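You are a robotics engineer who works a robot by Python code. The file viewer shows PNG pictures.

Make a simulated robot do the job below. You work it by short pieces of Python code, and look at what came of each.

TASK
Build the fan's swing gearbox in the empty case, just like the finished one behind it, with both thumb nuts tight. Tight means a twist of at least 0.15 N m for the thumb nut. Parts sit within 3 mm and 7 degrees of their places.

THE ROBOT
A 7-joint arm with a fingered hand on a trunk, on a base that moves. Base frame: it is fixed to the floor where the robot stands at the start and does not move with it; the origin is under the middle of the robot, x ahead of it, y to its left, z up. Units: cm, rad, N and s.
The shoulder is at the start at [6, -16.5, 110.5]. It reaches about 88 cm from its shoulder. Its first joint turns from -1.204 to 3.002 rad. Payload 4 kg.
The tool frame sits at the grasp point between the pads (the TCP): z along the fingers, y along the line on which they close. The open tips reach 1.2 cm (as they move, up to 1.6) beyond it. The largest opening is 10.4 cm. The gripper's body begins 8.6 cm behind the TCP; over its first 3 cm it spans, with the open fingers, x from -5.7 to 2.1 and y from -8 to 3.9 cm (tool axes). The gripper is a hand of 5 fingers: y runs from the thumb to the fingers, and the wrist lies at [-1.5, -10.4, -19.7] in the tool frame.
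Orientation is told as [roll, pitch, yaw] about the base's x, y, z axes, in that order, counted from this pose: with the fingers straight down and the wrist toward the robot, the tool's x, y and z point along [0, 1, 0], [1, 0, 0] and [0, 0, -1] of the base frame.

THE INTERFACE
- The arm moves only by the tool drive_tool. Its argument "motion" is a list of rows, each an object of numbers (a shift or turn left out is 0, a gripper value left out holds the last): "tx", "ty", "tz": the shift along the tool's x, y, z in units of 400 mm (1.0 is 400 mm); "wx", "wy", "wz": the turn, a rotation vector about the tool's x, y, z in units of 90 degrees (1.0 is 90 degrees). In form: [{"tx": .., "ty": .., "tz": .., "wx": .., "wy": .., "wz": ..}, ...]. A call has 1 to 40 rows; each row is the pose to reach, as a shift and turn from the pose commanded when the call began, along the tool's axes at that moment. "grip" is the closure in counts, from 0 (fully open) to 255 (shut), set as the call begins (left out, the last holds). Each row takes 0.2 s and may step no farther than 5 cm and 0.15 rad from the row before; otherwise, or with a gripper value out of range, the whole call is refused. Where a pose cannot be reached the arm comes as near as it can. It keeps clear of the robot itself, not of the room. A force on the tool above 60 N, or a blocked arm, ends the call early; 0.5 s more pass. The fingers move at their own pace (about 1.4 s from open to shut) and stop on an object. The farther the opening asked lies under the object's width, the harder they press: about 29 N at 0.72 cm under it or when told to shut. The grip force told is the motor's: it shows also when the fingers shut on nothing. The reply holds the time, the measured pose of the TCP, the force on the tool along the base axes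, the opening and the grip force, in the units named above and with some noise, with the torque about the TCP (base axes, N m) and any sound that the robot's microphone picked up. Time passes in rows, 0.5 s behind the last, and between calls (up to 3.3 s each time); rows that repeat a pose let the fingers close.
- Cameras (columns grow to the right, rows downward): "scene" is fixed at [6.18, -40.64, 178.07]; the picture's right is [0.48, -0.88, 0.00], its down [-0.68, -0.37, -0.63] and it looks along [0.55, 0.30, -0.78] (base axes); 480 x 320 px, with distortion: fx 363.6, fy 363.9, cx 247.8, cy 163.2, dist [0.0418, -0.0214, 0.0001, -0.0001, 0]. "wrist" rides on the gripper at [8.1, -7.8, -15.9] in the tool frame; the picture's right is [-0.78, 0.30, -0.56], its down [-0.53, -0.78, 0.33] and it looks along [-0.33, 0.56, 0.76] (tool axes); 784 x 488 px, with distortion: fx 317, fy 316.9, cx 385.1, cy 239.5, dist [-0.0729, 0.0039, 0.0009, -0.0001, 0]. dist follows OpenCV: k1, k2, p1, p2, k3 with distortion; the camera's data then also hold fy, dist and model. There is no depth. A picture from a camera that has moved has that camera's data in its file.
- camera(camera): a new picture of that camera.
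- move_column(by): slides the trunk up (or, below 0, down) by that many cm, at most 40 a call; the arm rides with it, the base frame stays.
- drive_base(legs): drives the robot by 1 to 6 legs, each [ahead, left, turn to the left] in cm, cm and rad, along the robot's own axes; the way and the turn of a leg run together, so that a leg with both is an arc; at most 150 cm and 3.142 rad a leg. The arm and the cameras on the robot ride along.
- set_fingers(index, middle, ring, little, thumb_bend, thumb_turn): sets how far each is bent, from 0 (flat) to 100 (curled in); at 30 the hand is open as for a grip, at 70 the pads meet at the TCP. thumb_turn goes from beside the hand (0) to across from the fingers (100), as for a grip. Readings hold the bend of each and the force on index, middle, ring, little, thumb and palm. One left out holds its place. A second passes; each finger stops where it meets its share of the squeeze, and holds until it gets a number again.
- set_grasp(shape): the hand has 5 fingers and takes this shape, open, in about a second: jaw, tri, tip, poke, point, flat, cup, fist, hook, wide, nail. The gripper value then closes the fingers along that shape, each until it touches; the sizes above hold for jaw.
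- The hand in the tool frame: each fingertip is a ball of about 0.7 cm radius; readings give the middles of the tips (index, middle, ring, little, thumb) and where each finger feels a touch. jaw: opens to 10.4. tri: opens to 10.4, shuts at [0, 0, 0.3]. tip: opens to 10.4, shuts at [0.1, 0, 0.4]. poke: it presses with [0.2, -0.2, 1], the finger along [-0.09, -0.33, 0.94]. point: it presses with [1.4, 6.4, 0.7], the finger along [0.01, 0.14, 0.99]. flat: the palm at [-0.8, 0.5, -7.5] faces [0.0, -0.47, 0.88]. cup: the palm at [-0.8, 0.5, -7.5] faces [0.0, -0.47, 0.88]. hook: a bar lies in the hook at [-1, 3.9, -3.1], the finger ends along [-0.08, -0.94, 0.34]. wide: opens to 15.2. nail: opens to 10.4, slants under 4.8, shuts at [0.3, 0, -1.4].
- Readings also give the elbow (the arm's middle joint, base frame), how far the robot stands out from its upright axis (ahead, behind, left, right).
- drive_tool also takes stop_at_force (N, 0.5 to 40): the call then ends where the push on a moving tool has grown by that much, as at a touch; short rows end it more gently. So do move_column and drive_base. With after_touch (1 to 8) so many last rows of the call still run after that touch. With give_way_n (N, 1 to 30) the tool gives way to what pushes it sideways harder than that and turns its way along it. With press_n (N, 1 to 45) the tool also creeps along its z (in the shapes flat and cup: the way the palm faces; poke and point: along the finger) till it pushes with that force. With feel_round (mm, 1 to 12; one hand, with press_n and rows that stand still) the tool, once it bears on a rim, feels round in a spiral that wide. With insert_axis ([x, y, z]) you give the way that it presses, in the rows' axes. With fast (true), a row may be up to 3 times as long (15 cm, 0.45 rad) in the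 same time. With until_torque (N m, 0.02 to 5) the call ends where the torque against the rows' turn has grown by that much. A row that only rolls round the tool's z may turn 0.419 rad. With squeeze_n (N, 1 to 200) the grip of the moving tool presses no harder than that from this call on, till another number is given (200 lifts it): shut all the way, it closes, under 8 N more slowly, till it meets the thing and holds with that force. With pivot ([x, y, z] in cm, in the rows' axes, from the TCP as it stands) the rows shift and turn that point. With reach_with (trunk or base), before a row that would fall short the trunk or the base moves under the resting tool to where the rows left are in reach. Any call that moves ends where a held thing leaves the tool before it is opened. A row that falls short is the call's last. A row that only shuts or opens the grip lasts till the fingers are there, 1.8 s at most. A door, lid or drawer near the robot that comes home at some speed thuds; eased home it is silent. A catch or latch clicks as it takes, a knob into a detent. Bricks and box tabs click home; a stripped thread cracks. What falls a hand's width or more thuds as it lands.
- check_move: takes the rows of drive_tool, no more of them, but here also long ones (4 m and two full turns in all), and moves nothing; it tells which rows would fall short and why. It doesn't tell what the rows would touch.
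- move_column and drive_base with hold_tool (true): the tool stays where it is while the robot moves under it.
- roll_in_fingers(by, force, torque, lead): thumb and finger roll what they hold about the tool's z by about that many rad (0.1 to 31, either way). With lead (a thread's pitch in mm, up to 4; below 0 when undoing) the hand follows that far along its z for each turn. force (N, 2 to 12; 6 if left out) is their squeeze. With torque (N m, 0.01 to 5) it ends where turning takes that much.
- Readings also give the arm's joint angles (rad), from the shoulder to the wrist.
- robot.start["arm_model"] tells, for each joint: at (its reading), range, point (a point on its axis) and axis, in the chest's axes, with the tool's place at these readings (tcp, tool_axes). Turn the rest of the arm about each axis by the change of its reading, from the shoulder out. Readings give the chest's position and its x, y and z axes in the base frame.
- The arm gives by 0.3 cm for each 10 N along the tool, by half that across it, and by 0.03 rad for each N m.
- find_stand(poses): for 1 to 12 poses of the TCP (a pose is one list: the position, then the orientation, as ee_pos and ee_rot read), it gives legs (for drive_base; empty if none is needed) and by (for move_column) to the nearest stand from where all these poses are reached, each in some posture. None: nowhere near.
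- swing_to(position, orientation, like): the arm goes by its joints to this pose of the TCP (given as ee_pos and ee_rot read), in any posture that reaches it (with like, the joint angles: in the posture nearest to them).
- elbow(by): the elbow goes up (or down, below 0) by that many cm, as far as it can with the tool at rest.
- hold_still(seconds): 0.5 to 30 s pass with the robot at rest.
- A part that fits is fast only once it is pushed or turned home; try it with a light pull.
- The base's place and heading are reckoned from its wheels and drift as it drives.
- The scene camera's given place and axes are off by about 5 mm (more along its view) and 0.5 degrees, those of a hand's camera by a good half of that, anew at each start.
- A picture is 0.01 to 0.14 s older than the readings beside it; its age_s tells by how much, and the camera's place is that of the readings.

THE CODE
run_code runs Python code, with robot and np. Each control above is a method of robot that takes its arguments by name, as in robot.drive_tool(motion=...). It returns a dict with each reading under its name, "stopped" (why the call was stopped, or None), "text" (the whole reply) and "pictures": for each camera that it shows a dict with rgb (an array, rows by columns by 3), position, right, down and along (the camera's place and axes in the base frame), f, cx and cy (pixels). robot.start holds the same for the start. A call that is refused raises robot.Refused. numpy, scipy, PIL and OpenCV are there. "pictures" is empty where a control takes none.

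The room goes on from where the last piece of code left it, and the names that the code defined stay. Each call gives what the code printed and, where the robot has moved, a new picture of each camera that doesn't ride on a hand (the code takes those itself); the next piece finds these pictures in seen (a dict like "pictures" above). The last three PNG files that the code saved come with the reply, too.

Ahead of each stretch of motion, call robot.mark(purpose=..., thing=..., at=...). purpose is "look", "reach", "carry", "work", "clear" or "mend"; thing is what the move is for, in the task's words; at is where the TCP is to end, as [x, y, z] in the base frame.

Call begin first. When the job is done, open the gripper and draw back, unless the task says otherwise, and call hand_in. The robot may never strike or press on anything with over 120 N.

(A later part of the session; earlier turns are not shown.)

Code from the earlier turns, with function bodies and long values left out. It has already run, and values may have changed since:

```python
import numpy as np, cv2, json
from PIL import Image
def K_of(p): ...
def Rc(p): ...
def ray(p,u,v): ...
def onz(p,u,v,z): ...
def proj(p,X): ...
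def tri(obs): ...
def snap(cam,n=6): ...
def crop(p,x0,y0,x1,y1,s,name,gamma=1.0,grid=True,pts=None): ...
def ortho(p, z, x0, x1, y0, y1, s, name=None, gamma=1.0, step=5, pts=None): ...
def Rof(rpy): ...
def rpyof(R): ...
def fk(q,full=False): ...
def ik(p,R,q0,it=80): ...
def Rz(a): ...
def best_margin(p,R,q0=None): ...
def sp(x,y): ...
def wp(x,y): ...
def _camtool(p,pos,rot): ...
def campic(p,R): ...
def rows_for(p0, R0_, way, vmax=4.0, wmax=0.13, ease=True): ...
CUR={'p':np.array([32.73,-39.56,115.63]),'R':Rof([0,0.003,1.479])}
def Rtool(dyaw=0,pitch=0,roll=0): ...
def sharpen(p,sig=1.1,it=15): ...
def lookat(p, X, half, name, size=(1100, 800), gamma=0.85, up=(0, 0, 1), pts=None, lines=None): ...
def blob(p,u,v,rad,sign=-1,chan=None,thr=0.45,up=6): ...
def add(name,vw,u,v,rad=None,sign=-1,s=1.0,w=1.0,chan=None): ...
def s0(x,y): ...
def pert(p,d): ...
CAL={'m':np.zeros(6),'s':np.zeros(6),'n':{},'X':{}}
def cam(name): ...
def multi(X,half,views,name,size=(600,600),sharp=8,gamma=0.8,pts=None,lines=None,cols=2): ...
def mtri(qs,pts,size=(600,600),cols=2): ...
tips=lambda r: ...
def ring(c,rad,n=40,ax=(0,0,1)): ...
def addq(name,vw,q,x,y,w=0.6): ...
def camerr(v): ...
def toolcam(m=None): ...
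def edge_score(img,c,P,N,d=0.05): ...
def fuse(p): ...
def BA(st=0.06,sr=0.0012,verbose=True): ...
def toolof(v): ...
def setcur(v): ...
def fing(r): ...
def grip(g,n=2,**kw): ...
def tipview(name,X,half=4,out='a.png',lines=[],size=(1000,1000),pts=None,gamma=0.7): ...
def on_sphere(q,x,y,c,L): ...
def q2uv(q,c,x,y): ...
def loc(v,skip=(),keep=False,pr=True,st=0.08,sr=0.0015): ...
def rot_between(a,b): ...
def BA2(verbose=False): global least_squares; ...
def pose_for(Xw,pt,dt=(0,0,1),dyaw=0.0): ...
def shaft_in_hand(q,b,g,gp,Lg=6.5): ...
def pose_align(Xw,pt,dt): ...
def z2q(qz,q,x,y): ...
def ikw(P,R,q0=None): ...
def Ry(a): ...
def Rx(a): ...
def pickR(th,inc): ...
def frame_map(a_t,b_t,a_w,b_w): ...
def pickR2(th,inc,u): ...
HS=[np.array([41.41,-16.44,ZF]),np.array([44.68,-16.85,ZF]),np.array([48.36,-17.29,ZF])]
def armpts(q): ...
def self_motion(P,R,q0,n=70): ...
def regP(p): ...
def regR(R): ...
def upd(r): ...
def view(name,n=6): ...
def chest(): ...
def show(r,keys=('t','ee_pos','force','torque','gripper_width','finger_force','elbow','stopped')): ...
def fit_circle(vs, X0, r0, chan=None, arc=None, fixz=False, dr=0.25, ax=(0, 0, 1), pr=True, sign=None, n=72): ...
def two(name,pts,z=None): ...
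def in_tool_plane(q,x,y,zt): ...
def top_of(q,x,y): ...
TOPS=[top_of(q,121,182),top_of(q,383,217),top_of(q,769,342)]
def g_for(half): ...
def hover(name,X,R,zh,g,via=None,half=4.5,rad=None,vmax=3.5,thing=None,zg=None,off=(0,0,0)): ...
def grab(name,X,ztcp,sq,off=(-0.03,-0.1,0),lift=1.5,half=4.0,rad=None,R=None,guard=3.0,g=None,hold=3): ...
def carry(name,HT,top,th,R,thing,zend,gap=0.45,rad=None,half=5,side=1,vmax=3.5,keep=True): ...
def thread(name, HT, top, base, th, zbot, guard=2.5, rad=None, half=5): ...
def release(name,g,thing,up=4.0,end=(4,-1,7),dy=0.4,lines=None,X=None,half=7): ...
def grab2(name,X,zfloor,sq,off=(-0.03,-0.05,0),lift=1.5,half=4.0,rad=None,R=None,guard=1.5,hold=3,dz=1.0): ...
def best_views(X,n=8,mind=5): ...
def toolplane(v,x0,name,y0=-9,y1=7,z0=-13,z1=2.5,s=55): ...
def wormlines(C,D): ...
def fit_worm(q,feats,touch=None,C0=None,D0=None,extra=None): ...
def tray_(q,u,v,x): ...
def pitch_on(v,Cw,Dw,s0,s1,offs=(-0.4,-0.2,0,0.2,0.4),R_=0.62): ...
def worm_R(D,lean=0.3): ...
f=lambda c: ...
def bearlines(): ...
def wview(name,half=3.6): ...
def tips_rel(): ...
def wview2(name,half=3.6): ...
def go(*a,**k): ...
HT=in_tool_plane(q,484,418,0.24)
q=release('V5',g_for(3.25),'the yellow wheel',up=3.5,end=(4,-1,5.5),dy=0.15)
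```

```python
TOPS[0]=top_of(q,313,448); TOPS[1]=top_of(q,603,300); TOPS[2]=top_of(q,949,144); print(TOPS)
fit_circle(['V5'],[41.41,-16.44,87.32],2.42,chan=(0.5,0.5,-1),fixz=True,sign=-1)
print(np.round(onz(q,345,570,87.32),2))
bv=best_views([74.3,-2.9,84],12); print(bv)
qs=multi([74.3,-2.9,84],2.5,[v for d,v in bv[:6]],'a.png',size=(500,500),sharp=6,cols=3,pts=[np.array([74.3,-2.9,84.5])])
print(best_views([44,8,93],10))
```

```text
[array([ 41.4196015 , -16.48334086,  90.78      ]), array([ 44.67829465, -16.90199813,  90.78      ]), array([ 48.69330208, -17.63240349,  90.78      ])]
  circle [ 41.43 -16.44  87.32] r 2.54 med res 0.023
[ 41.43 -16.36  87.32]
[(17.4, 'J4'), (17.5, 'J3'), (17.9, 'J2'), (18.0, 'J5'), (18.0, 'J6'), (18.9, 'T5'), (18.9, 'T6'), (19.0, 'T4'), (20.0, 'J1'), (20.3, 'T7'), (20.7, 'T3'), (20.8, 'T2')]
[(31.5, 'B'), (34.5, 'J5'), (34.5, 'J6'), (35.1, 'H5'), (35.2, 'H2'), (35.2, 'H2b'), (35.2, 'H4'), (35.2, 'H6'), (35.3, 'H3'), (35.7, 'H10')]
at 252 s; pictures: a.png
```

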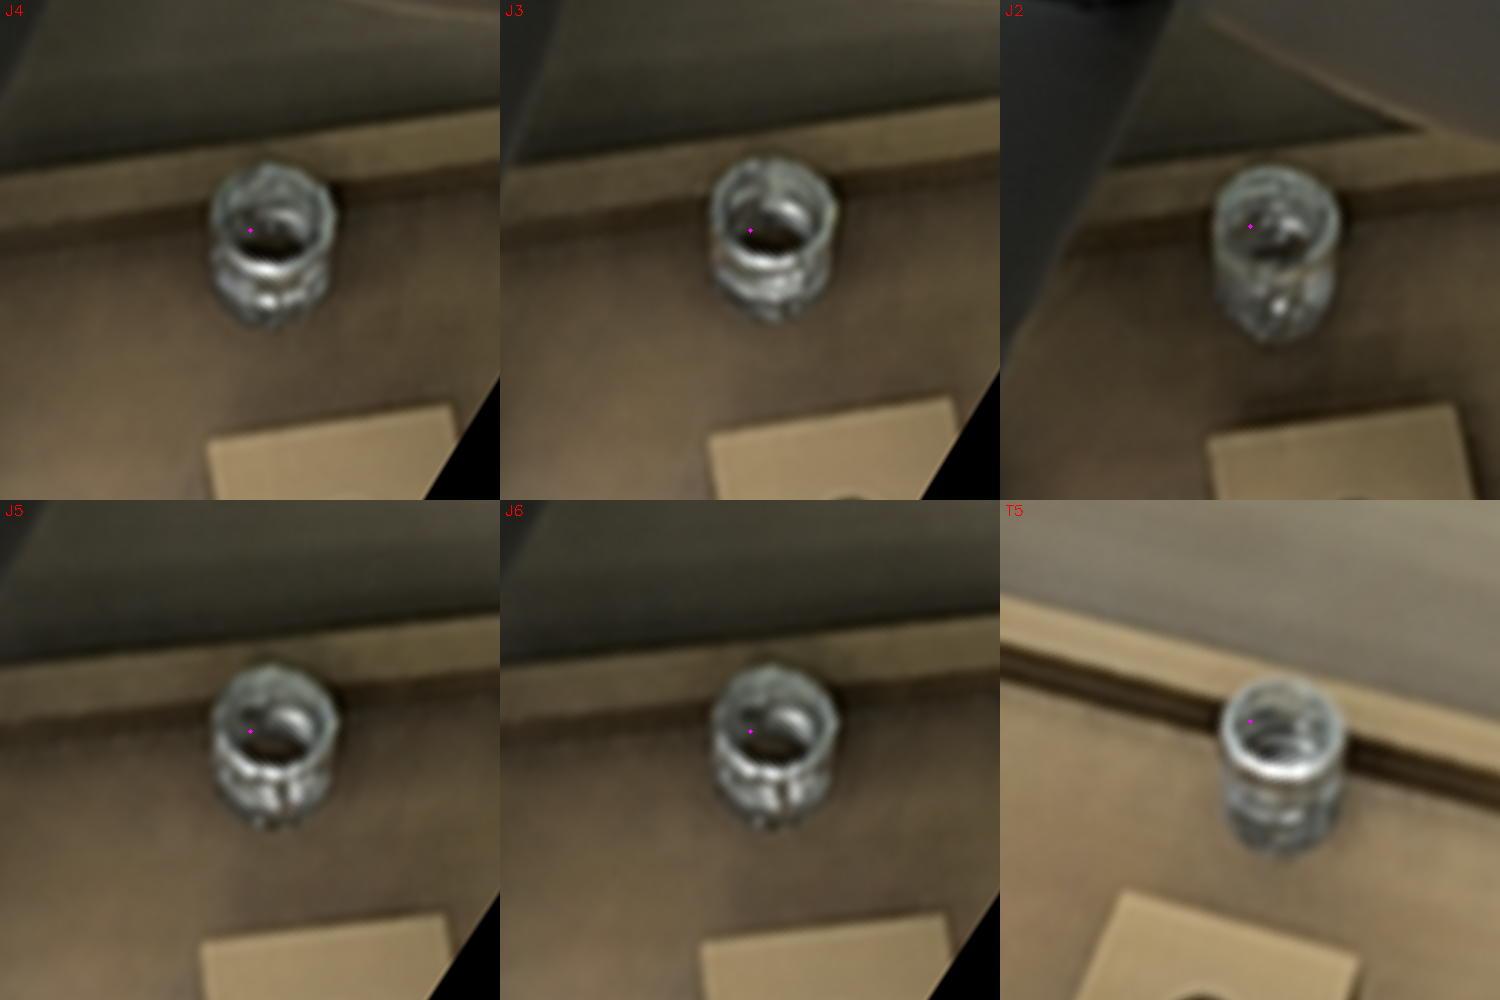

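```python
SP,e=mtri(qs,[(273,216),(774,211),(1277,220),(274,720),(1283,727)],(500,500),3); print(SP,e)
for v,pts in (('J4',[(50,200),(450,145)]),('T5',[(30,140),(450,265)])):
    print([np.round(onz(qs[v],x,y,83.54),2) for x,y in pts])
print(np.round(onz(qs['T5'],283,310,82.85),2),np.round(onz(qs['J2'],275,292,82.85),2))
print({k:np.round(CAL['X'][k],2) for k in('s1b','s2b','s3b')})
ortho(cam('T3'),83.0,64,82,-14,2,50,'a.png',0.8,step=2);
```

```text
[74.60479668 -2.69397468 84.19204619] 5.7
[array([72.49, -1.61, 83.54]), array([76.71, -2.11, 83.54])]
[array([71.64, -1.63, 83.54]), array([76.28, -2.37, 83.54])]
[74.63 -2.8  82.85] [74.58 -2.87 82.85]
{'s1b': array([64.5 , -4.86, 83.96]), 's2b': array([69.46, -5.47, 83.96]), 's3b': array([74.45, -6.02, 83.94])}
at 252 s; pictures: a.png
```

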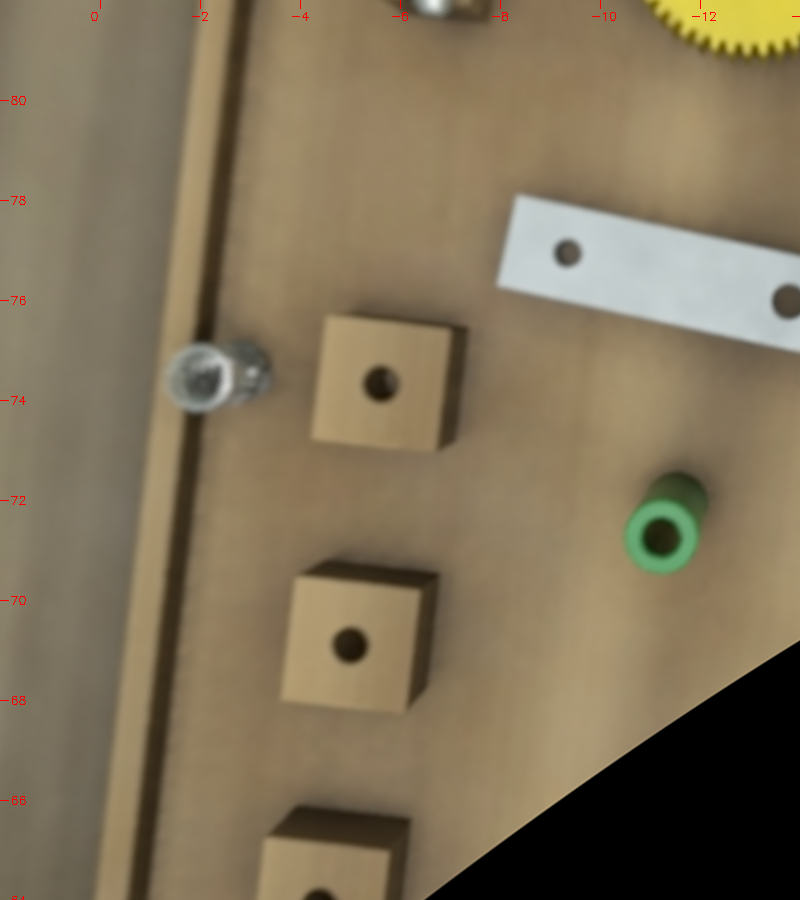

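```python
X=np.array([74.6,-2.8,84.38]); RS=Rtool(-1.6,-0.02,0.08)
for dy in(-1.6,-1.3,1.5): print(dy,ikw([74.6,-2.8,84.5],Rtool(dy,-0.02,0.08)))
c=go([(np.array([60,-11,94.5]),Rtool(-0.75,0,0.04)),(np.array([70,-5,92]),RS),(np.array([74.6,-2.8,86.5]),RS),(np.array([74.6,-2.8,84.5]),RS)],check=True)
```

```text
-1.6 (np.float64(0.4339289125762409), array([ 1.38189398,  0.48845443, -1.80186565,  1.04636011,  1.00511461, -1.57320109,  2.30619186]))
-1.3 (np.float64(0.5276522327043474), array([ 1.33735161,  0.60574408, -1.71952732,  1.22965748,  0.83332793, -1.47947777,  2.11702692]))
1.5 None
18 every row is in reach
fingertips at the last pose, as now bent (base frame): [[77.9, -2.4, 84.0], [77.8, -4.0, 83.9], [73.5, -5.6, 89.5], [73.2, -6.7, 90.2], [71.3, -2.4, 83.9]]
at 252 s; pictures: scene
```

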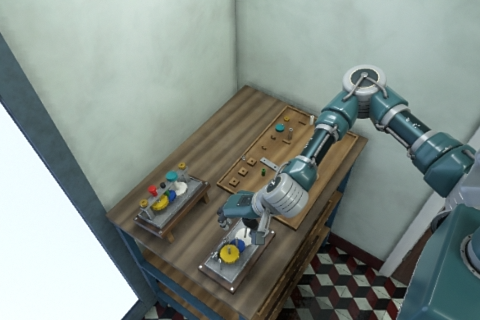

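```python
q=hover('X1',X,RS,86.4,g_for(1.65),via=[(np.array([57,-12,94.5]),Rtool(-0.6,0,0.04))],rad=0.58,thing='the spring',zg=84.55,vmax=3.5,half=3.5,off=(0.05,0.05,0))
```

```text
{'t': 256.4, 'ee_pos': [74.44, -2.84, 86.22], 'force': [0.6, 0.4, 0.4], 'torque': [0.04, -0.03, 0.01], 'gripper_width': 1.85, 'finger_force': 0.1, 'elbow': [76.18, -32.64, 114.87], 'stopped': None}
  err [-0.1   0.   -0.18] [-0.005  0.004  0.005] q [1.353, 0.518, -1.682, 1.093, 0.929, -1.646, 2.272]
  tips [0.77, 1.69, 0.4] [-0.01, -1.81, 0.31] mid [-0.83, 1.55, 0.42] ff [0.1, 0.0, 0.1, 0.1, 0.0, 0.1] bend [63.0, 63.0, 95.0, 96.0, 63.0, 100.0]
 loc X1 no landmarks [74.42 -2.85 86.28]
at 256 s; pictures: scene, a.png
```

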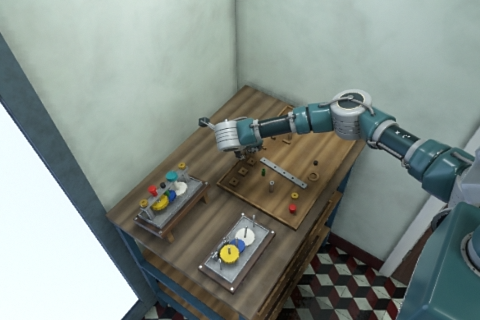

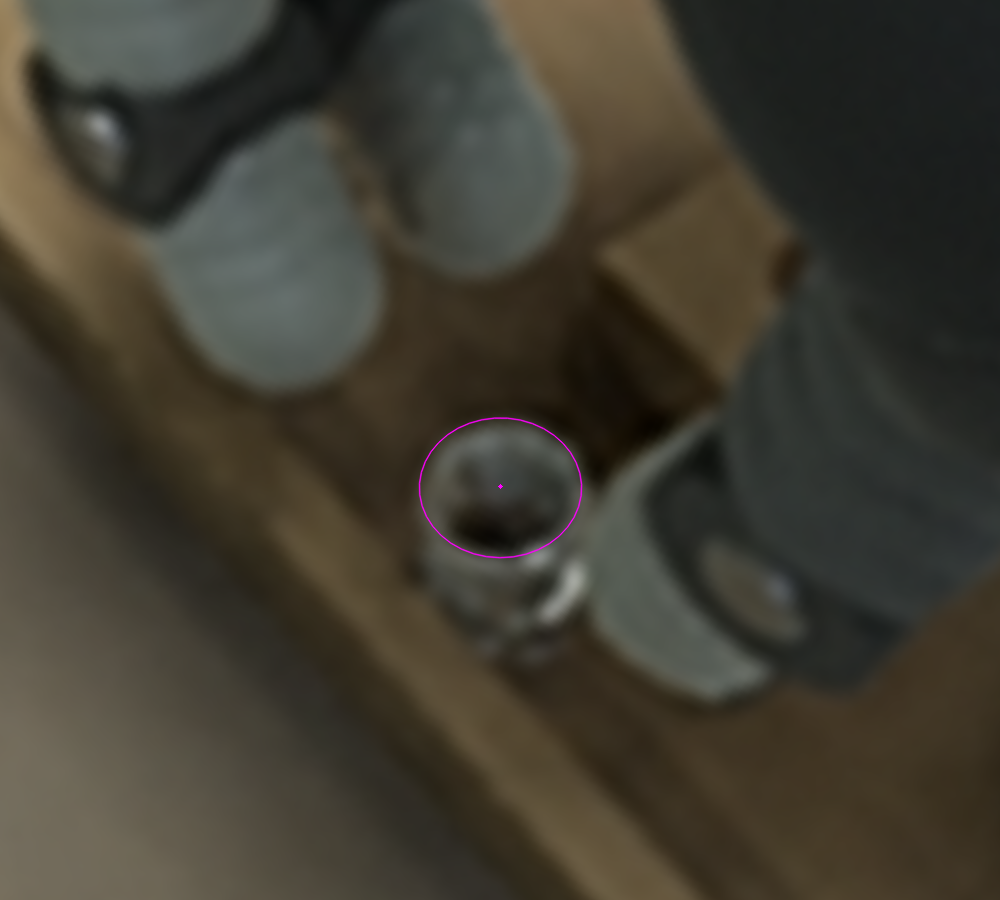

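```python
Xs,e=tri([(q,505,497),(qs['J4'],273,216),(qs['T5'],283,227),(qs['J2'],277,220)]); print(Xs,np.round(e,1))
X=onz(q,505,497,Xs[2]); print(X); CUR['thing']='the spring'
q=grab2('X2',X,83.54,4.0,off=(0.03,0.08,0),rad=0.58,half=3.0,guard=2.0,dz=0.85,R=RS)
```

```text
[74.58459935 -2.7762657  84.3048875 ] [[-5.8 -2. ]
 [ 1.4  3.8]
 [-2.3 -0.1]
 [-2.5 -1.6]]
[74.54312116 -2.79293627 84.3048875 ]
{'t': 258.2, 'ee_pos': [74.59, -2.84, 84.59], 'force': [-0.6, -0.3, 0.2], 'torque': [0.01, -0.03, 0.04], 'gripper_width': 1.86, 'finger_force': 0.0, 'elbow': [75.89, -32.77, 113.98], 'stopped': "stopped in row 6: the force on the tool changed by as much as was asked; the commanded pose now lies on the row's line, as far along as the tool got"}
  err [ 0.13 -0.03  0.2 ] [-0.002 -0.002 -0.004] q [1.323, 0.501, -1.682, 1.056, 0.909, -1.623, 2.283]
  tips [0.94, 1.03, 0.52] [0.02, -0.96, 0.29] mid [-0.85, 0.92, 0.39] ff [4.5, 2.9, 0.1, 0.0, 4.6, 0.1] bend [67.0, 69.0, 98.0, 99.0, 69.0, 100.0]
[[0.64, 0.87, 0.75], [-0.5, 0.46, 0.4], None, None, [0.07, -0.43, 0.37]] [0.7, -1.5, 2.3] [74.44, -2.81, 84.76]
  tips [0.94, 1.03, 0.52] [0.02, -0.96, 0.29] mid [-0.85, 0.92, 0.39] ff [2.5, 2.9, 0.1, 0.0, 4.8, 0.1] bend [67.0, 69.0, 99.0, 100.0, 69.0, 100.0]
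[[0.51, 0.58, 0.38], [-0.52, 0.51, 0.45], None, None, [-0.03, -0.51, 0.39]] None
 loc X2 no landmarks [74.63 -2.85 86.14]
at 261 s; pictures: scene, a.png
```

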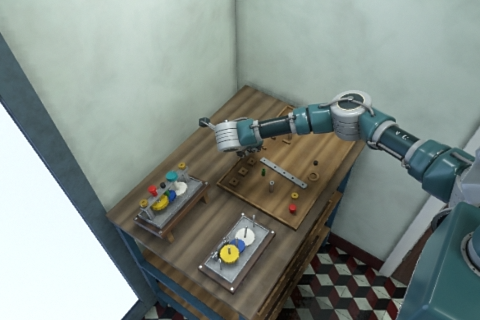

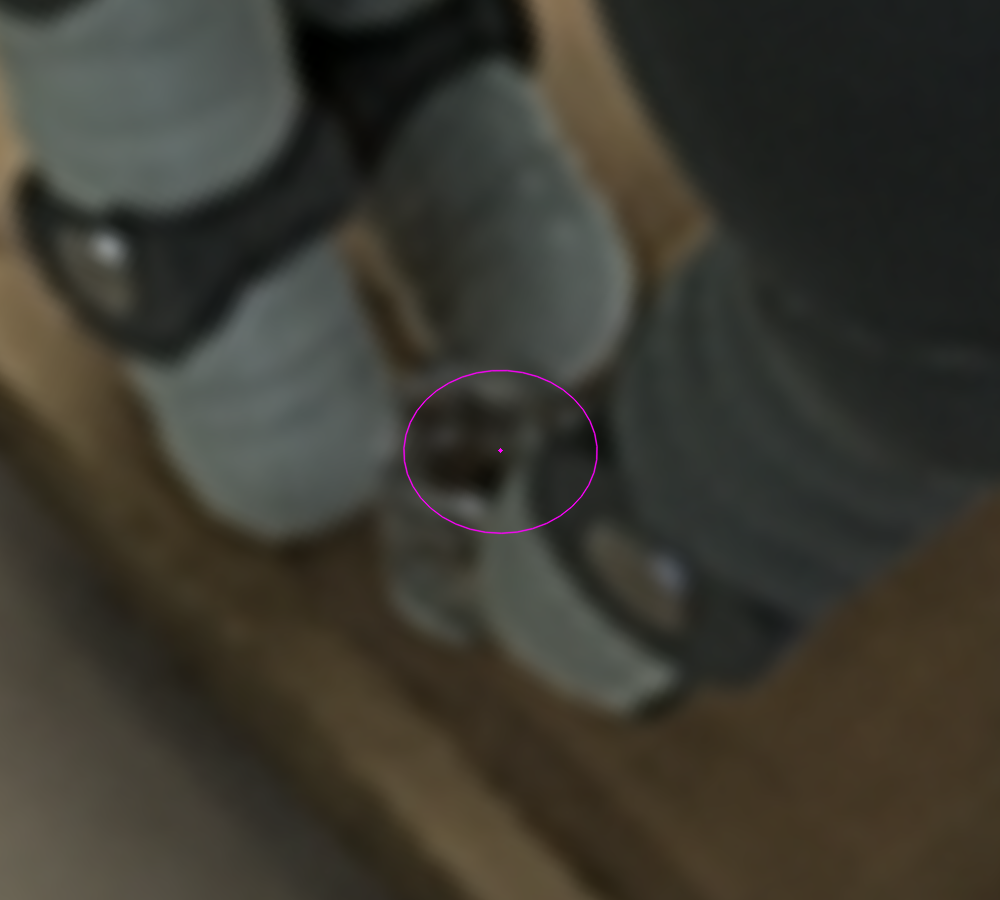

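```python
HT=in_tool_plane(q,472,437,0.3); print(HT)
q=carry('X3',HT,TOPS[0],1.5,Rtool(0.5,-0.02,0.08),'the spring',89.4,rad=0.58,half=4.0,gap=0.5)
```

```text
[0.09263188 0.07673074 0.3       ]
{'t': 265.1, 'ee_pos': [41.47, -16.35, 93.27], 'force': [0.2, 0.0, -0.4], 'torque': [0.02, 0.01, 0.0], 'gripper_width': 0.26, 'finger_force': 3.2, 'elbow': [78.74, -33.82, 119.05], 'stopped': None}
  err [-0.09  0.16  0.1 ] [0.007 0.005 0.002] q [1.522, 0.606, -1.789, 2.047, 0.81, -0.983, 1.229]
  tips [0.87, 0.98, 0.34] [0.02, -0.96, 0.29] mid [-0.85, 0.92, 0.39] ff [3.1, 3.0, 0.0, 0.0, 4.9, 0.0] bend [68.0, 68.0, 100.0, 100.0, 69.0, 100.0]
[[0.55, 0.61, 0.38], [-0.57, 0.67, 0.44], None, None, [-0.06, -0.53, 0.43]]
 loc X3 [ 41.44 -16.41  93.22] vs reading [-0.03 -0.06 -0.05] [ 0.0823 -0.0286  1.9801] {'cFL': 0.0, 'mFL': 0.0}
hole top [ 41.3  -16.38  92.93] target [ 41.42 -16.48  90.78]
at 265 s; pictures: scene, a.png
```

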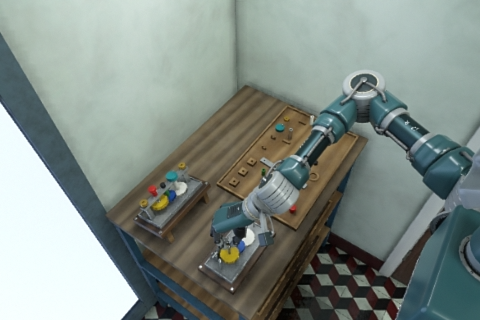

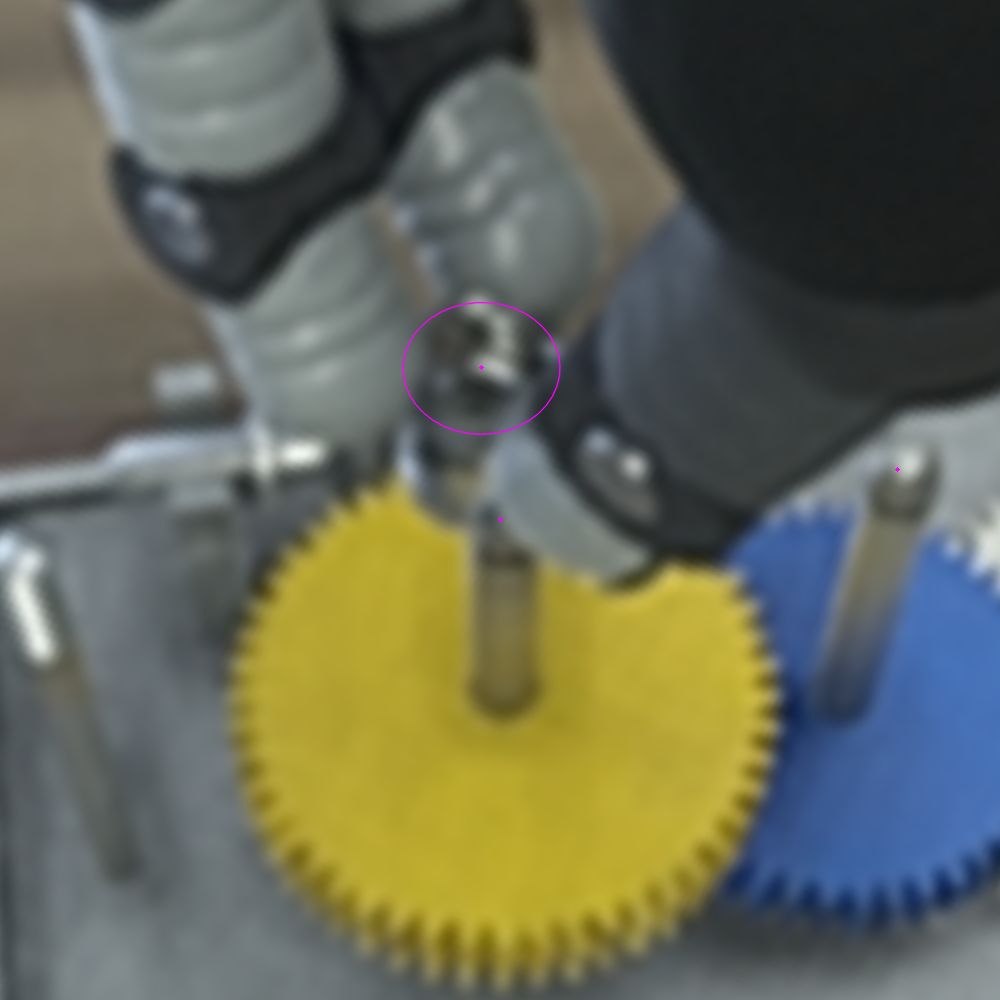

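```python
HT=in_tool_plane(q,474,367,0.3); print(HT)
q=thread('X4',HT,TOPS[0],HS[0],1.5,87.5,guard=2.2,rad=0.58,half=4.5)
```

```text
[0.13565637 0.10644015 0.3       ]
{'t': 268.1, 'ee_pos': [41.67, -16.6, 89.37], 'force': [0.0, 0.3, 2.3], 'torque': [0.01, 0.01, -0.01], 'gripper_width': 0.12, 'finger_force': 3.8, 'elbow': [78.49, -33.95, 116.62], 'stopped': None}
  err [ 0.07 -0.12  0.09] [ 0.002  0.001 -0.   ] q [1.433, 0.604, -1.81, 2.016, 0.705, -0.949, 1.246]
  tips [0.87, 0.82, 0.4] [0.09, -0.94, 0.33] mid [-0.85, 0.92, 0.39] ff [2.6, 2.7, 0.1, 0.0, 3.9, 0.1] bend [68.0, 69.0, 100.0, 100.0, 69.0, 100.0]
 loc X4 [ 41.68 -16.54  89.49] vs reading [0.01 0.06 0.12] [ 0.0775 -0.0283  1.9857] {'cBR': 0.1, 'cFL': 0.0}
hole top [ 41.49 -16.5   89.21]
at 268 s; pictures: scene, a.png
```

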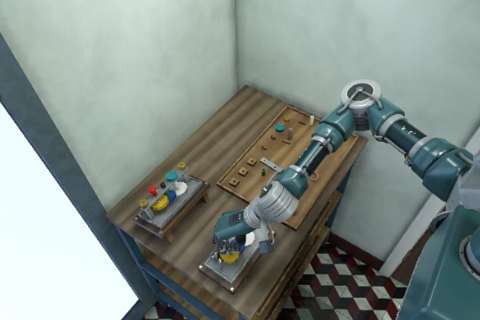

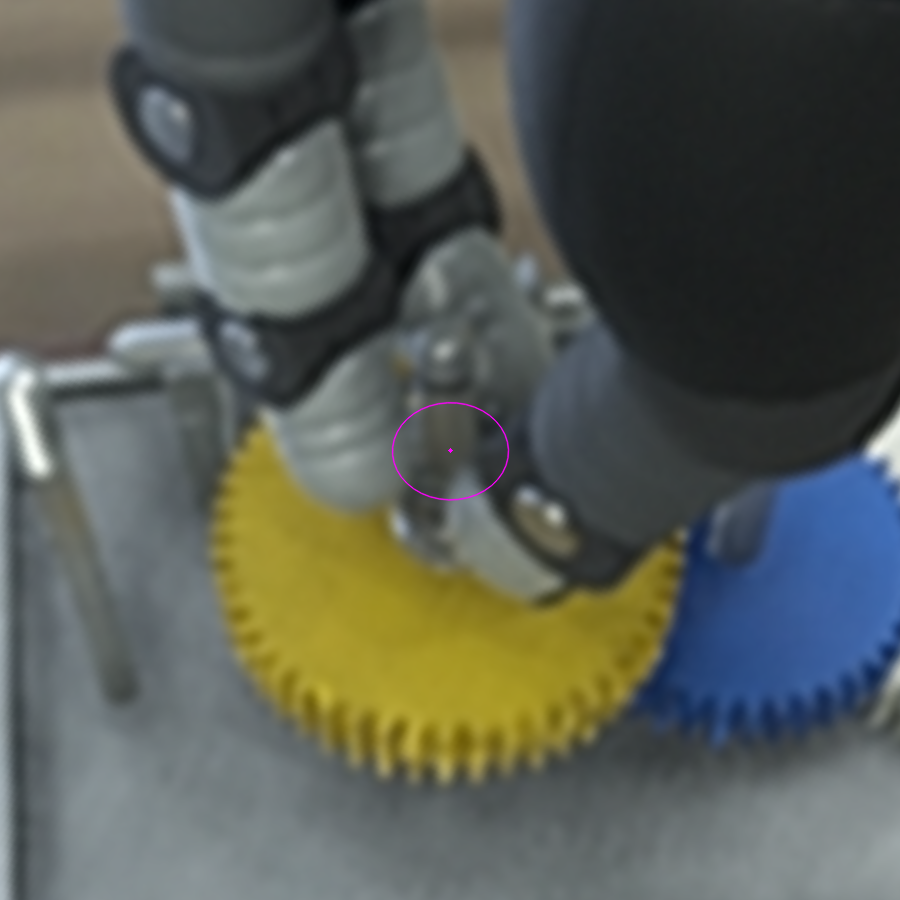

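```python
q=release('X5',g_for(1.45),'the spring',up=3.2,end=(4,-1,5.0),dy=0.2)
```

```text
{'gripper_width': 1.32, 'force': [0.4, 0.2, -0.4], 'stopped': None}
{'t': 270.9, 'ee_pos': [45.7, -17.42, 94.34], 'force': [-1.2, 0.4, 0.0], 'torque': [0.01, 0.01, -0.02], 'gripper_width': 1.32, 'finger_force': 0.0, 'elbow': [78.77, -33.81, 119.75], 'stopped': None}
  err [ 0.02  0.12 -0.15] [-0.003  0.006 -0.005] q [1.529, 0.62, -1.772, 2.138, 0.766, -1.292, 1.491]
 loc X5 [ 45.69 -17.53  94.23] vs reading [-0.01 -0.11 -0.11] [0.0059 0.0013 1.6746] {'cFL': 0.1, 'cFR': 0.2, 'mFL': 0.3, 'b2': 0.1, 'b3': 0.4}
at 271 s; pictures: scene, a.png
```

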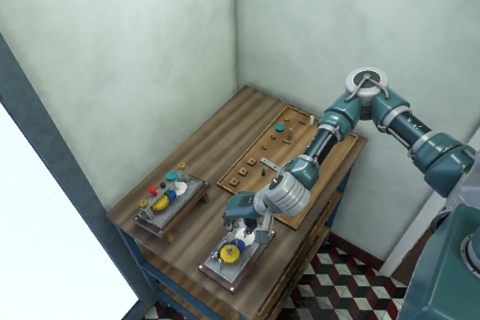

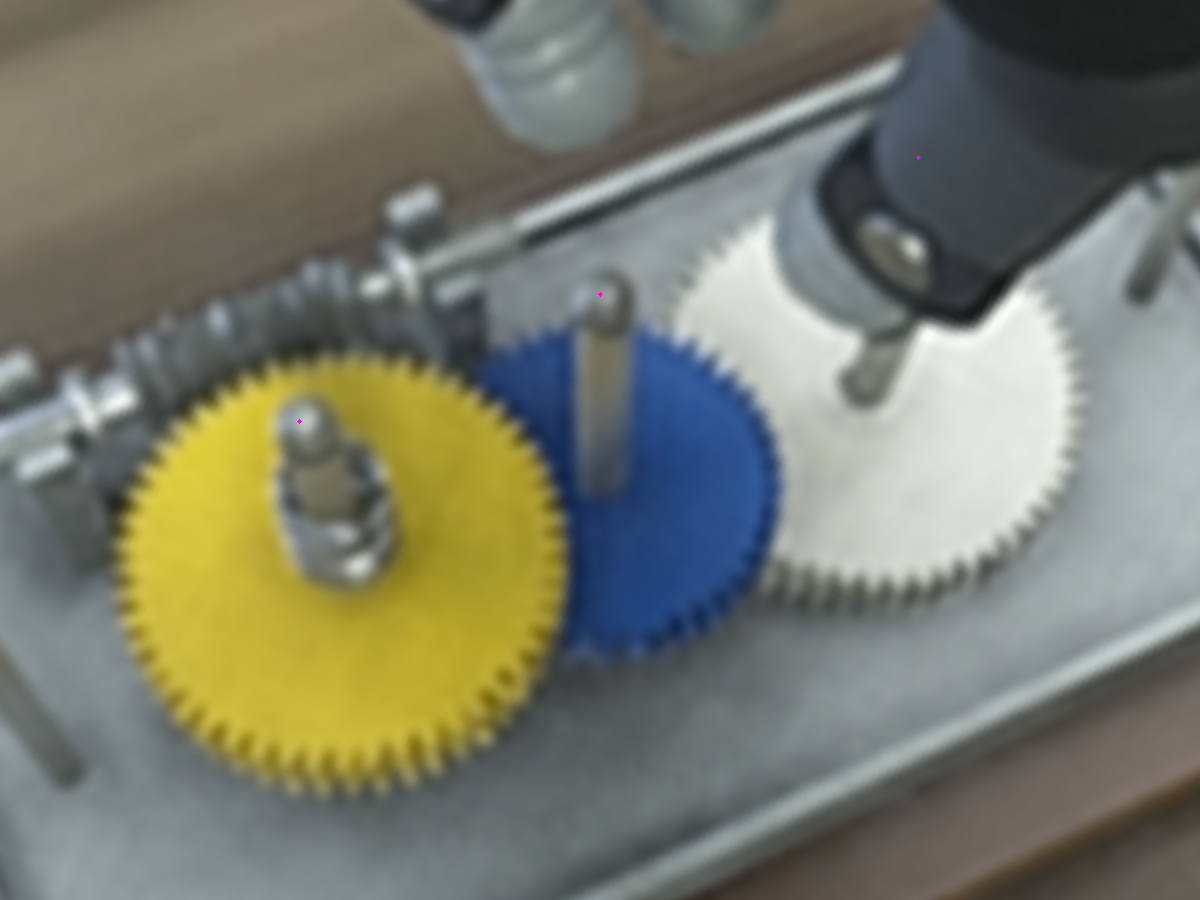

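```python
TOPS[0]=top_of(q,303,423); TOPS[1]=top_of(q,604,298); print(TOPS)
X=np.array([71.94,-11.52,85.45])
q=hover('Y1',X,Rtool(0.25,-0.02),87.4,g_for(1.8),rad=0.62,thing='the green sleeve',zg=85.4,vmax=3.5,half=3.5,off=(0.03,0.05,0))
```

```text
[array([ 41.43639198, -16.48286507,  90.78      ]), array([ 44.68560206, -16.91551603,  90.78      ]), array([ 48.69330208, -17.63240349,  90.78      ])]
{'t': 273.3, 'ee_pos': [72.16, -11.56, 87.53], 'force': [1.0, -0.2, -0.5], 'torque': [0.02, -0.05, 0.0], 'gripper_width': 1.88, 'finger_force': 0.0, 'elbow': [89.56, -48.21, 119.32], 'stopped': None}
  err [0.18 0.   0.13] [-0.004 -0.01   0.001] q [1.45, 1.136, -1.862, 1.789, 0.962, -0.634, 0.73]
  tips [0.93, 1.72, 0.35] [-0.01, -1.85, 0.28] mid [-0.89, 1.86, 0.44] ff [0.1, 0.0, 0.0, 0.0, 0.1, 0.0] bend [61.0, 62.0, 95.0, 96.0, 62.0, 100.0]
 loc Y1 [ 72.01 -11.69  87.54] vs reading [-0.15 -0.13  0.01] [-0.0074 -0.0146  1.7329] {'cBR': 1.1, 'mFR': 0.1, 'b4': 0.1, 's1b': 0.2, 's2b': 0.1}
at 273 s; pictures: scene, a.png
```

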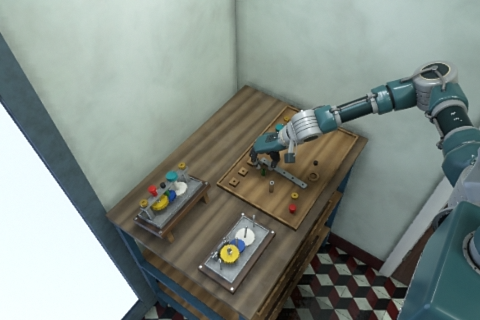

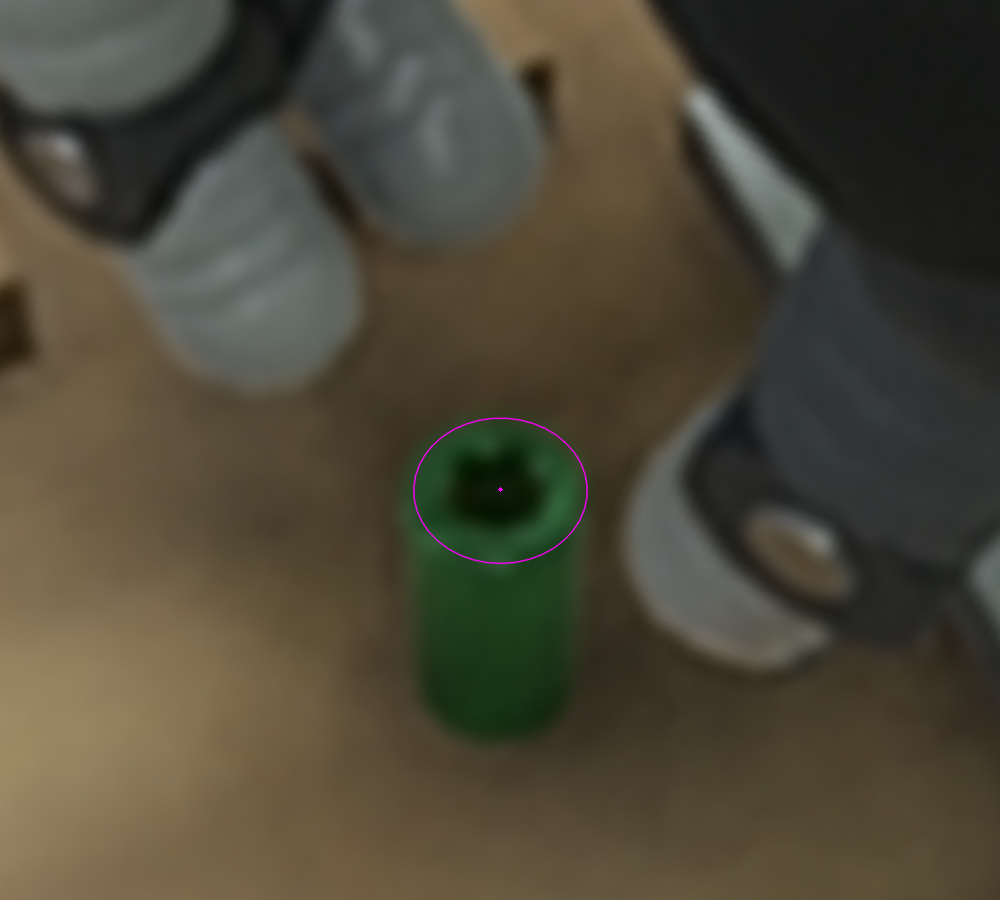

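```python
X=onz(q,495,488,85.45); print(X); CUR['thing']='the green sleeve'
q=grab('Y2',X,85.35,5.0,off=(0.02,0.1,0),rad=0.62,half=3.5,R=Rtool(0.25,-0.02))
def sleeve_view(name,HT,h,rad,half=3.5):
    Hw=CUR['p']+CUR['R']@HT
    q=lookat(sharpen(cam(name),1,6),Hw-[0,0,h/3],half,'a.png',(900,900),0.7,pts=[Hw],lines=[ring(Hw,rad),ring(Hw-[0,0,h],rad)])
    Image.fromarray(np.hstack([q['rgb'],q['drawn']])).save('a.png'); return q
q=sleeve_view('Y2',np.array([0.02,0.1,-0.1]),2.6,0.62)
```

```text
[ 71.91604117 -11.49198797  85.45      ]
{'t': 274.9, 'ee_pos': [71.96, -11.46, 85.29], 'force': [-0.1, 0.3, -0.1], 'torque': [-0.02, 0.01, 0.0], 'gripper_width': 1.88, 'finger_force': 0.0, 'elbow': [89.27, -47.41, 118.19], 'stopped': None}
  err [ 0.01  0.13 -0.06] [ 0.001  0.007 -0.008] q [1.393, 1.114, -1.857, 1.749, 0.911, -0.586, 0.773]
  tips [0.93, 0.74, 0.38] [-0.02, -1.17, 0.28] mid [-0.86, 0.82, 0.37] ff [3.2, 3.4, 0.0, 0.0, 5.6, 0.0] bend [69.0, 69.0, 99.0, 99.0, 68.0, 100.0]
[[0.46, 0.36, 0.4], [-0.46, 0.42, 0.47], None, None, [-0.01, -0.43, 0.26]]
  tips [0.93, 0.74, 0.38] [-0.02, -1.17, 0.28] mid [-0.9, 0.82, 0.38] ff [3.0, 2.9, 0.0, 0.0, 5.5, 0.0] bend [69.0, 69.0, 100.0, 100.0, 68.0, 100.0]
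[[0.52, 0.36, 0.45], [-0.46, 0.43, 0.42], None, None, [0.0, -0.52, 0.37]] None
 loc Y2 [ 71.88 -11.53  86.8 ] vs reading [-0.15 -0.11 -0.06] [ 0.0046 -0.0202  1.7245] {'cBR': 1.2, 'mFR': 0.2, 'b4': 0.1, 's1b': 0.3, 's2b': 0.1}
at 277 s; pictures: scene, a.png
```

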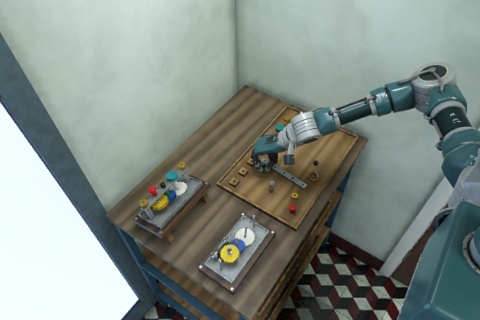

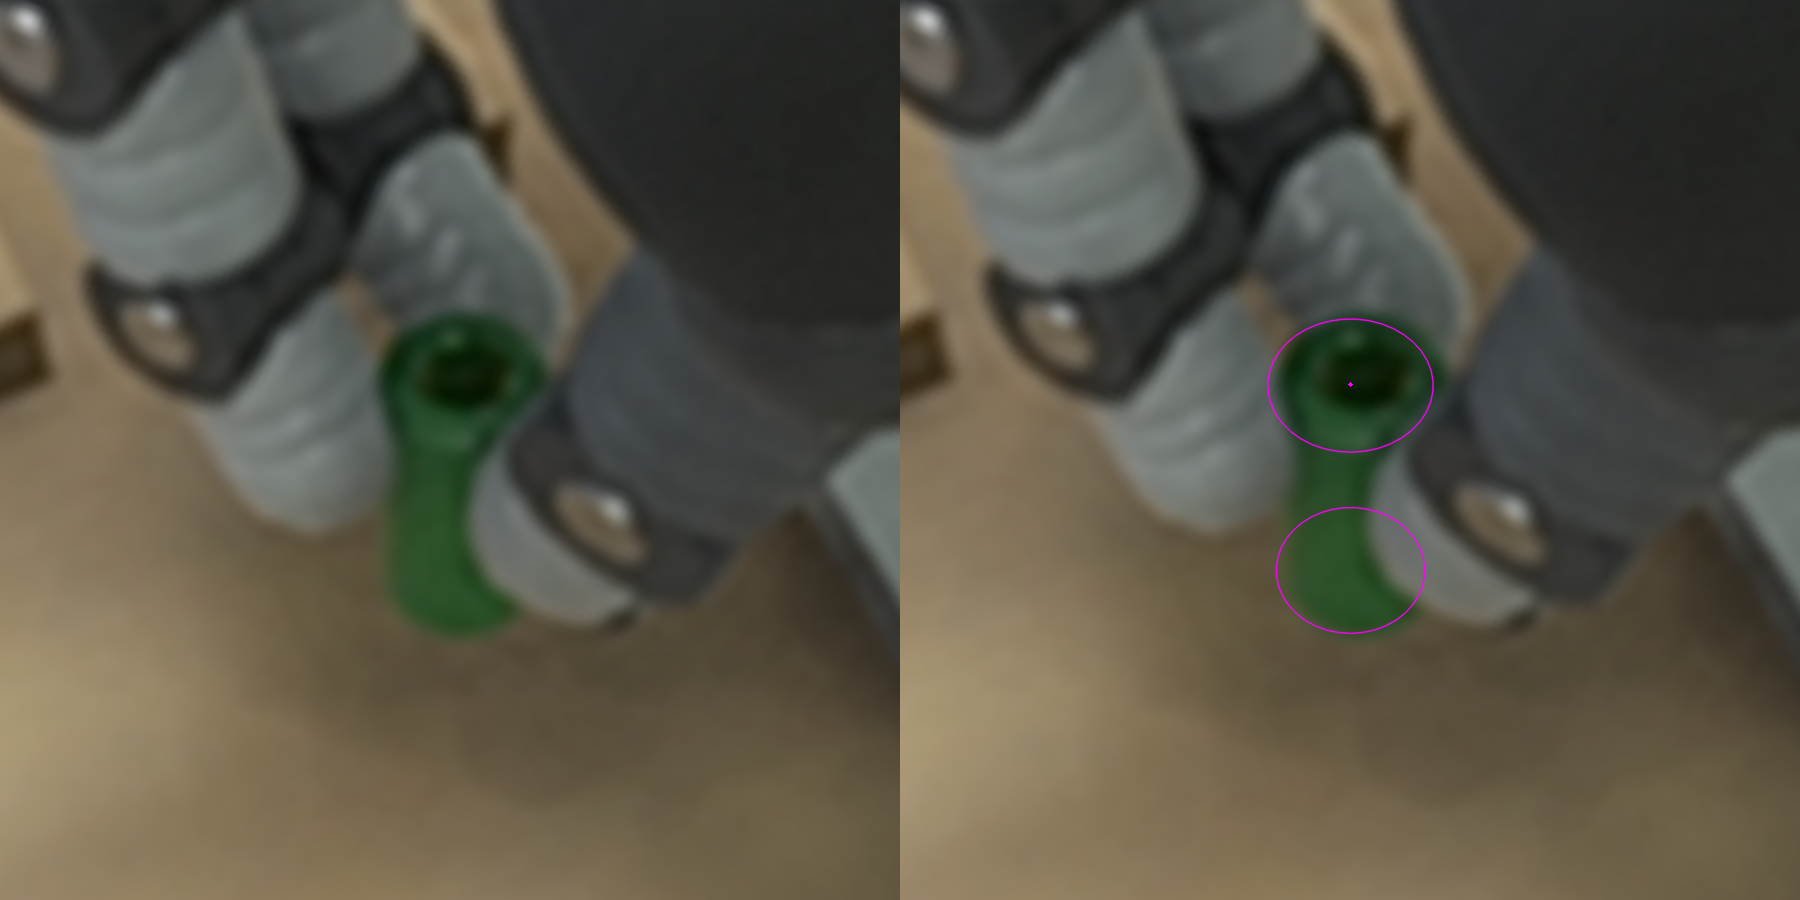

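```python
HT=in_tool_plane(q,461,380,-0.15); print(HT)
q=carry('Y3',HT,TOPS[1],2.6,Rtool(0.5,-0.02),'the green sleeve',88.9,rad=0.62,half=4.0,gap=0.5)
q=sleeve_view('Y3',HT,2.6,0.62,4.0)
```

```text
[-0.03865522  0.04355672 -0.15      ]
{'t': 280.0, 'ee_pos': [44.61, -16.86, 93.73], 'force': [0.2, 0.1, 0.7], 'torque': [0.03, -0.01, 0.03], 'gripper_width': 0.26, 'finger_force': 4.7, 'elbow': [80.59, -35.48, 118.91], 'stopped': None}
  err [-0.06  0.11 -0.1 ] [0.001 0.004 0.002] q [1.522, 0.675, -1.77, 2.108, 0.799, -1.051, 1.164]
  tips [0.93, 0.74, 0.38] [-0.02, -1.17, 0.28] mid [-0.9, 0.82, 0.38] ff [3.0, 3.2, 0.0, 0.1, 5.4, 0.1] bend [69.0, 69.0, 100.0, 100.0, 68.0, 100.0]
[[0.54, 0.38, 0.42], [-0.52, 0.35, 0.39], None, None, [-0.03, -0.58, 0.3]]
 loc Y3 [ 44.67 -16.96  93.79] vs reading [ 0.06 -0.1   0.06] [ 0.0029 -0.0244  1.9848] {'cFL': 0.0, 'cFR': 0.4, 'mFL': 0.7, 's1b': 0.3, 's2b': 0.0, 's3b': 0.2}
hole top [ 44.69 -16.91  93.95] target [ 44.69 -16.92  90.78]
at 280 s; pictures: scene, a.png
```

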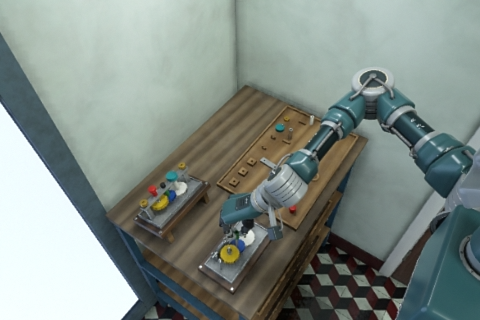

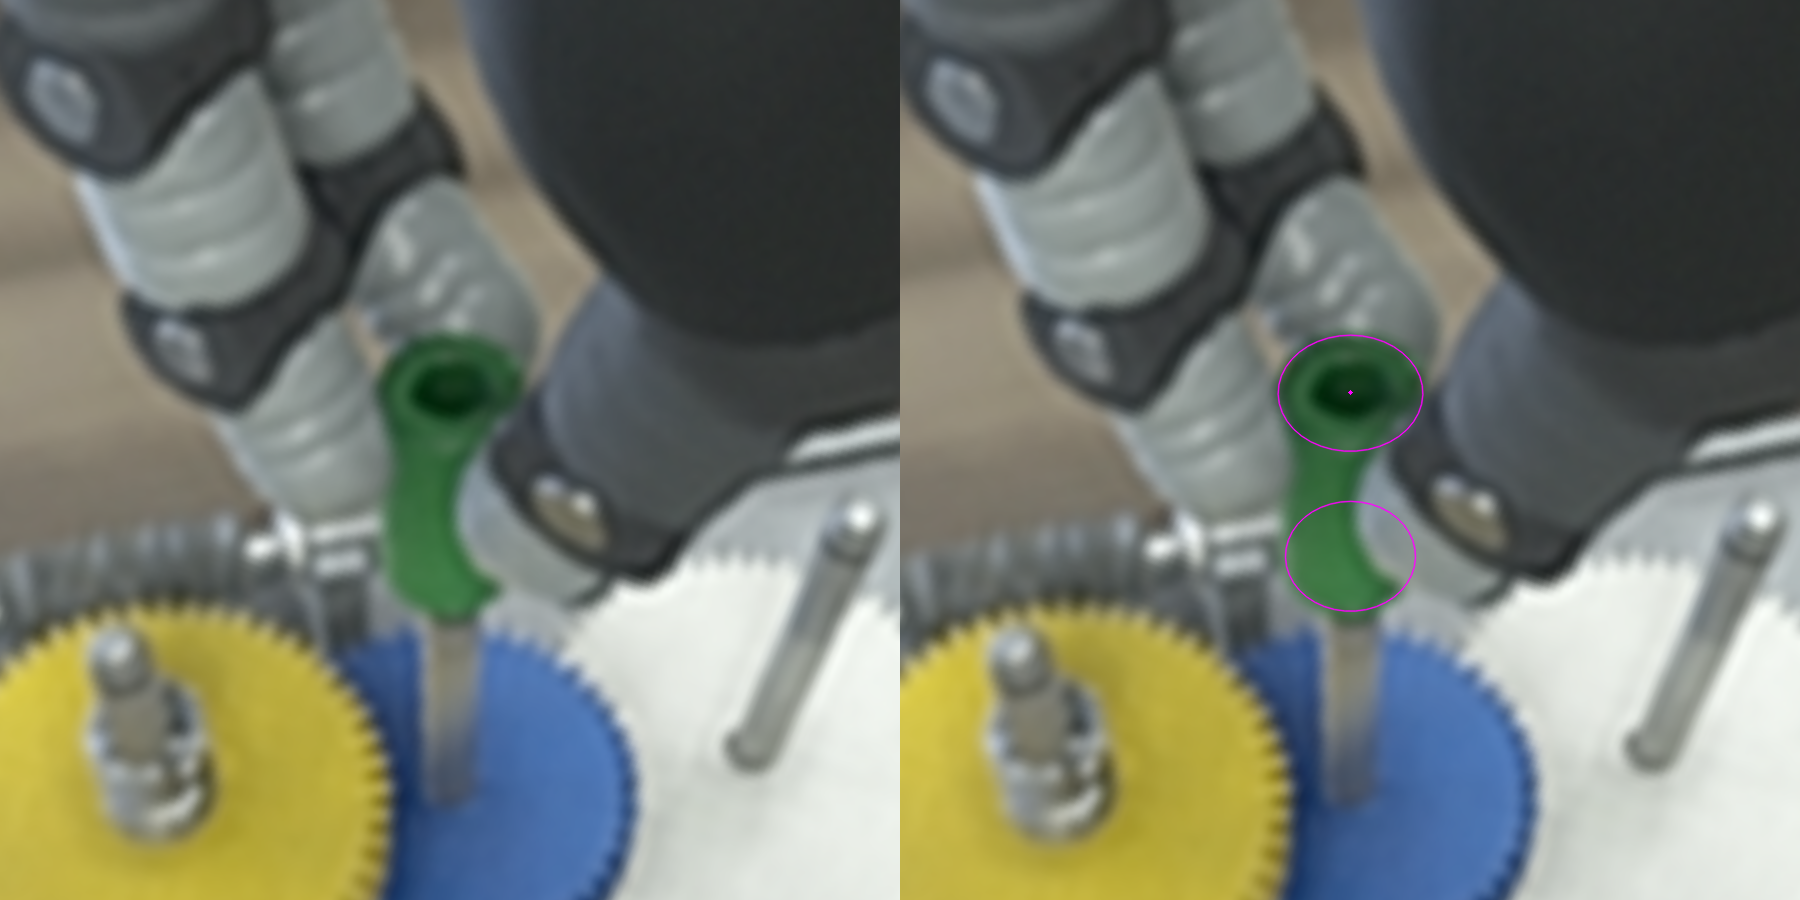

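```python
q=thread('Y4',HT,TOPS[1],HS[1],2.65,86.5,guard=2.2,rad=0.62,half=4.5)
```

```text
{'t': 283.4, 'ee_pos': [44.73, -16.85, 88.97], 'force': [0.4, 1.5, 0.0], 'torque': [0.01, 0.01, -0.01], 'gripper_width': 0.23, 'finger_force': 5.1, 'elbow': [80.17, -35.31, 116.09], 'stopped': None}
  err [ 0.07  0.05 -0.03] [-0.002 -0.001 -0.003] q [1.412, 0.663, -1.798, 2.061, 0.668, -1.009, 1.19]
  tips [0.87, 0.91, 0.42] [-0.11, -1.03, 0.3] mid [-0.9, 0.82, 0.38] ff [2.8, 3.8, 0.1, 0.1, 5.8, 0.0] bend [68.0, 69.0, 100.0, 100.0, 68.0, 100.0]
 loc Y4 [ 44.7  -16.99  89.02] vs reading [-0.03 -0.14  0.05] [ 0.0041 -0.0234  1.9826] {'cFL': 0.0, 'mFL': 0.1}
hole top [ 44.72 -16.94  89.17]
at 283 s; pictures: scene, a.png
```

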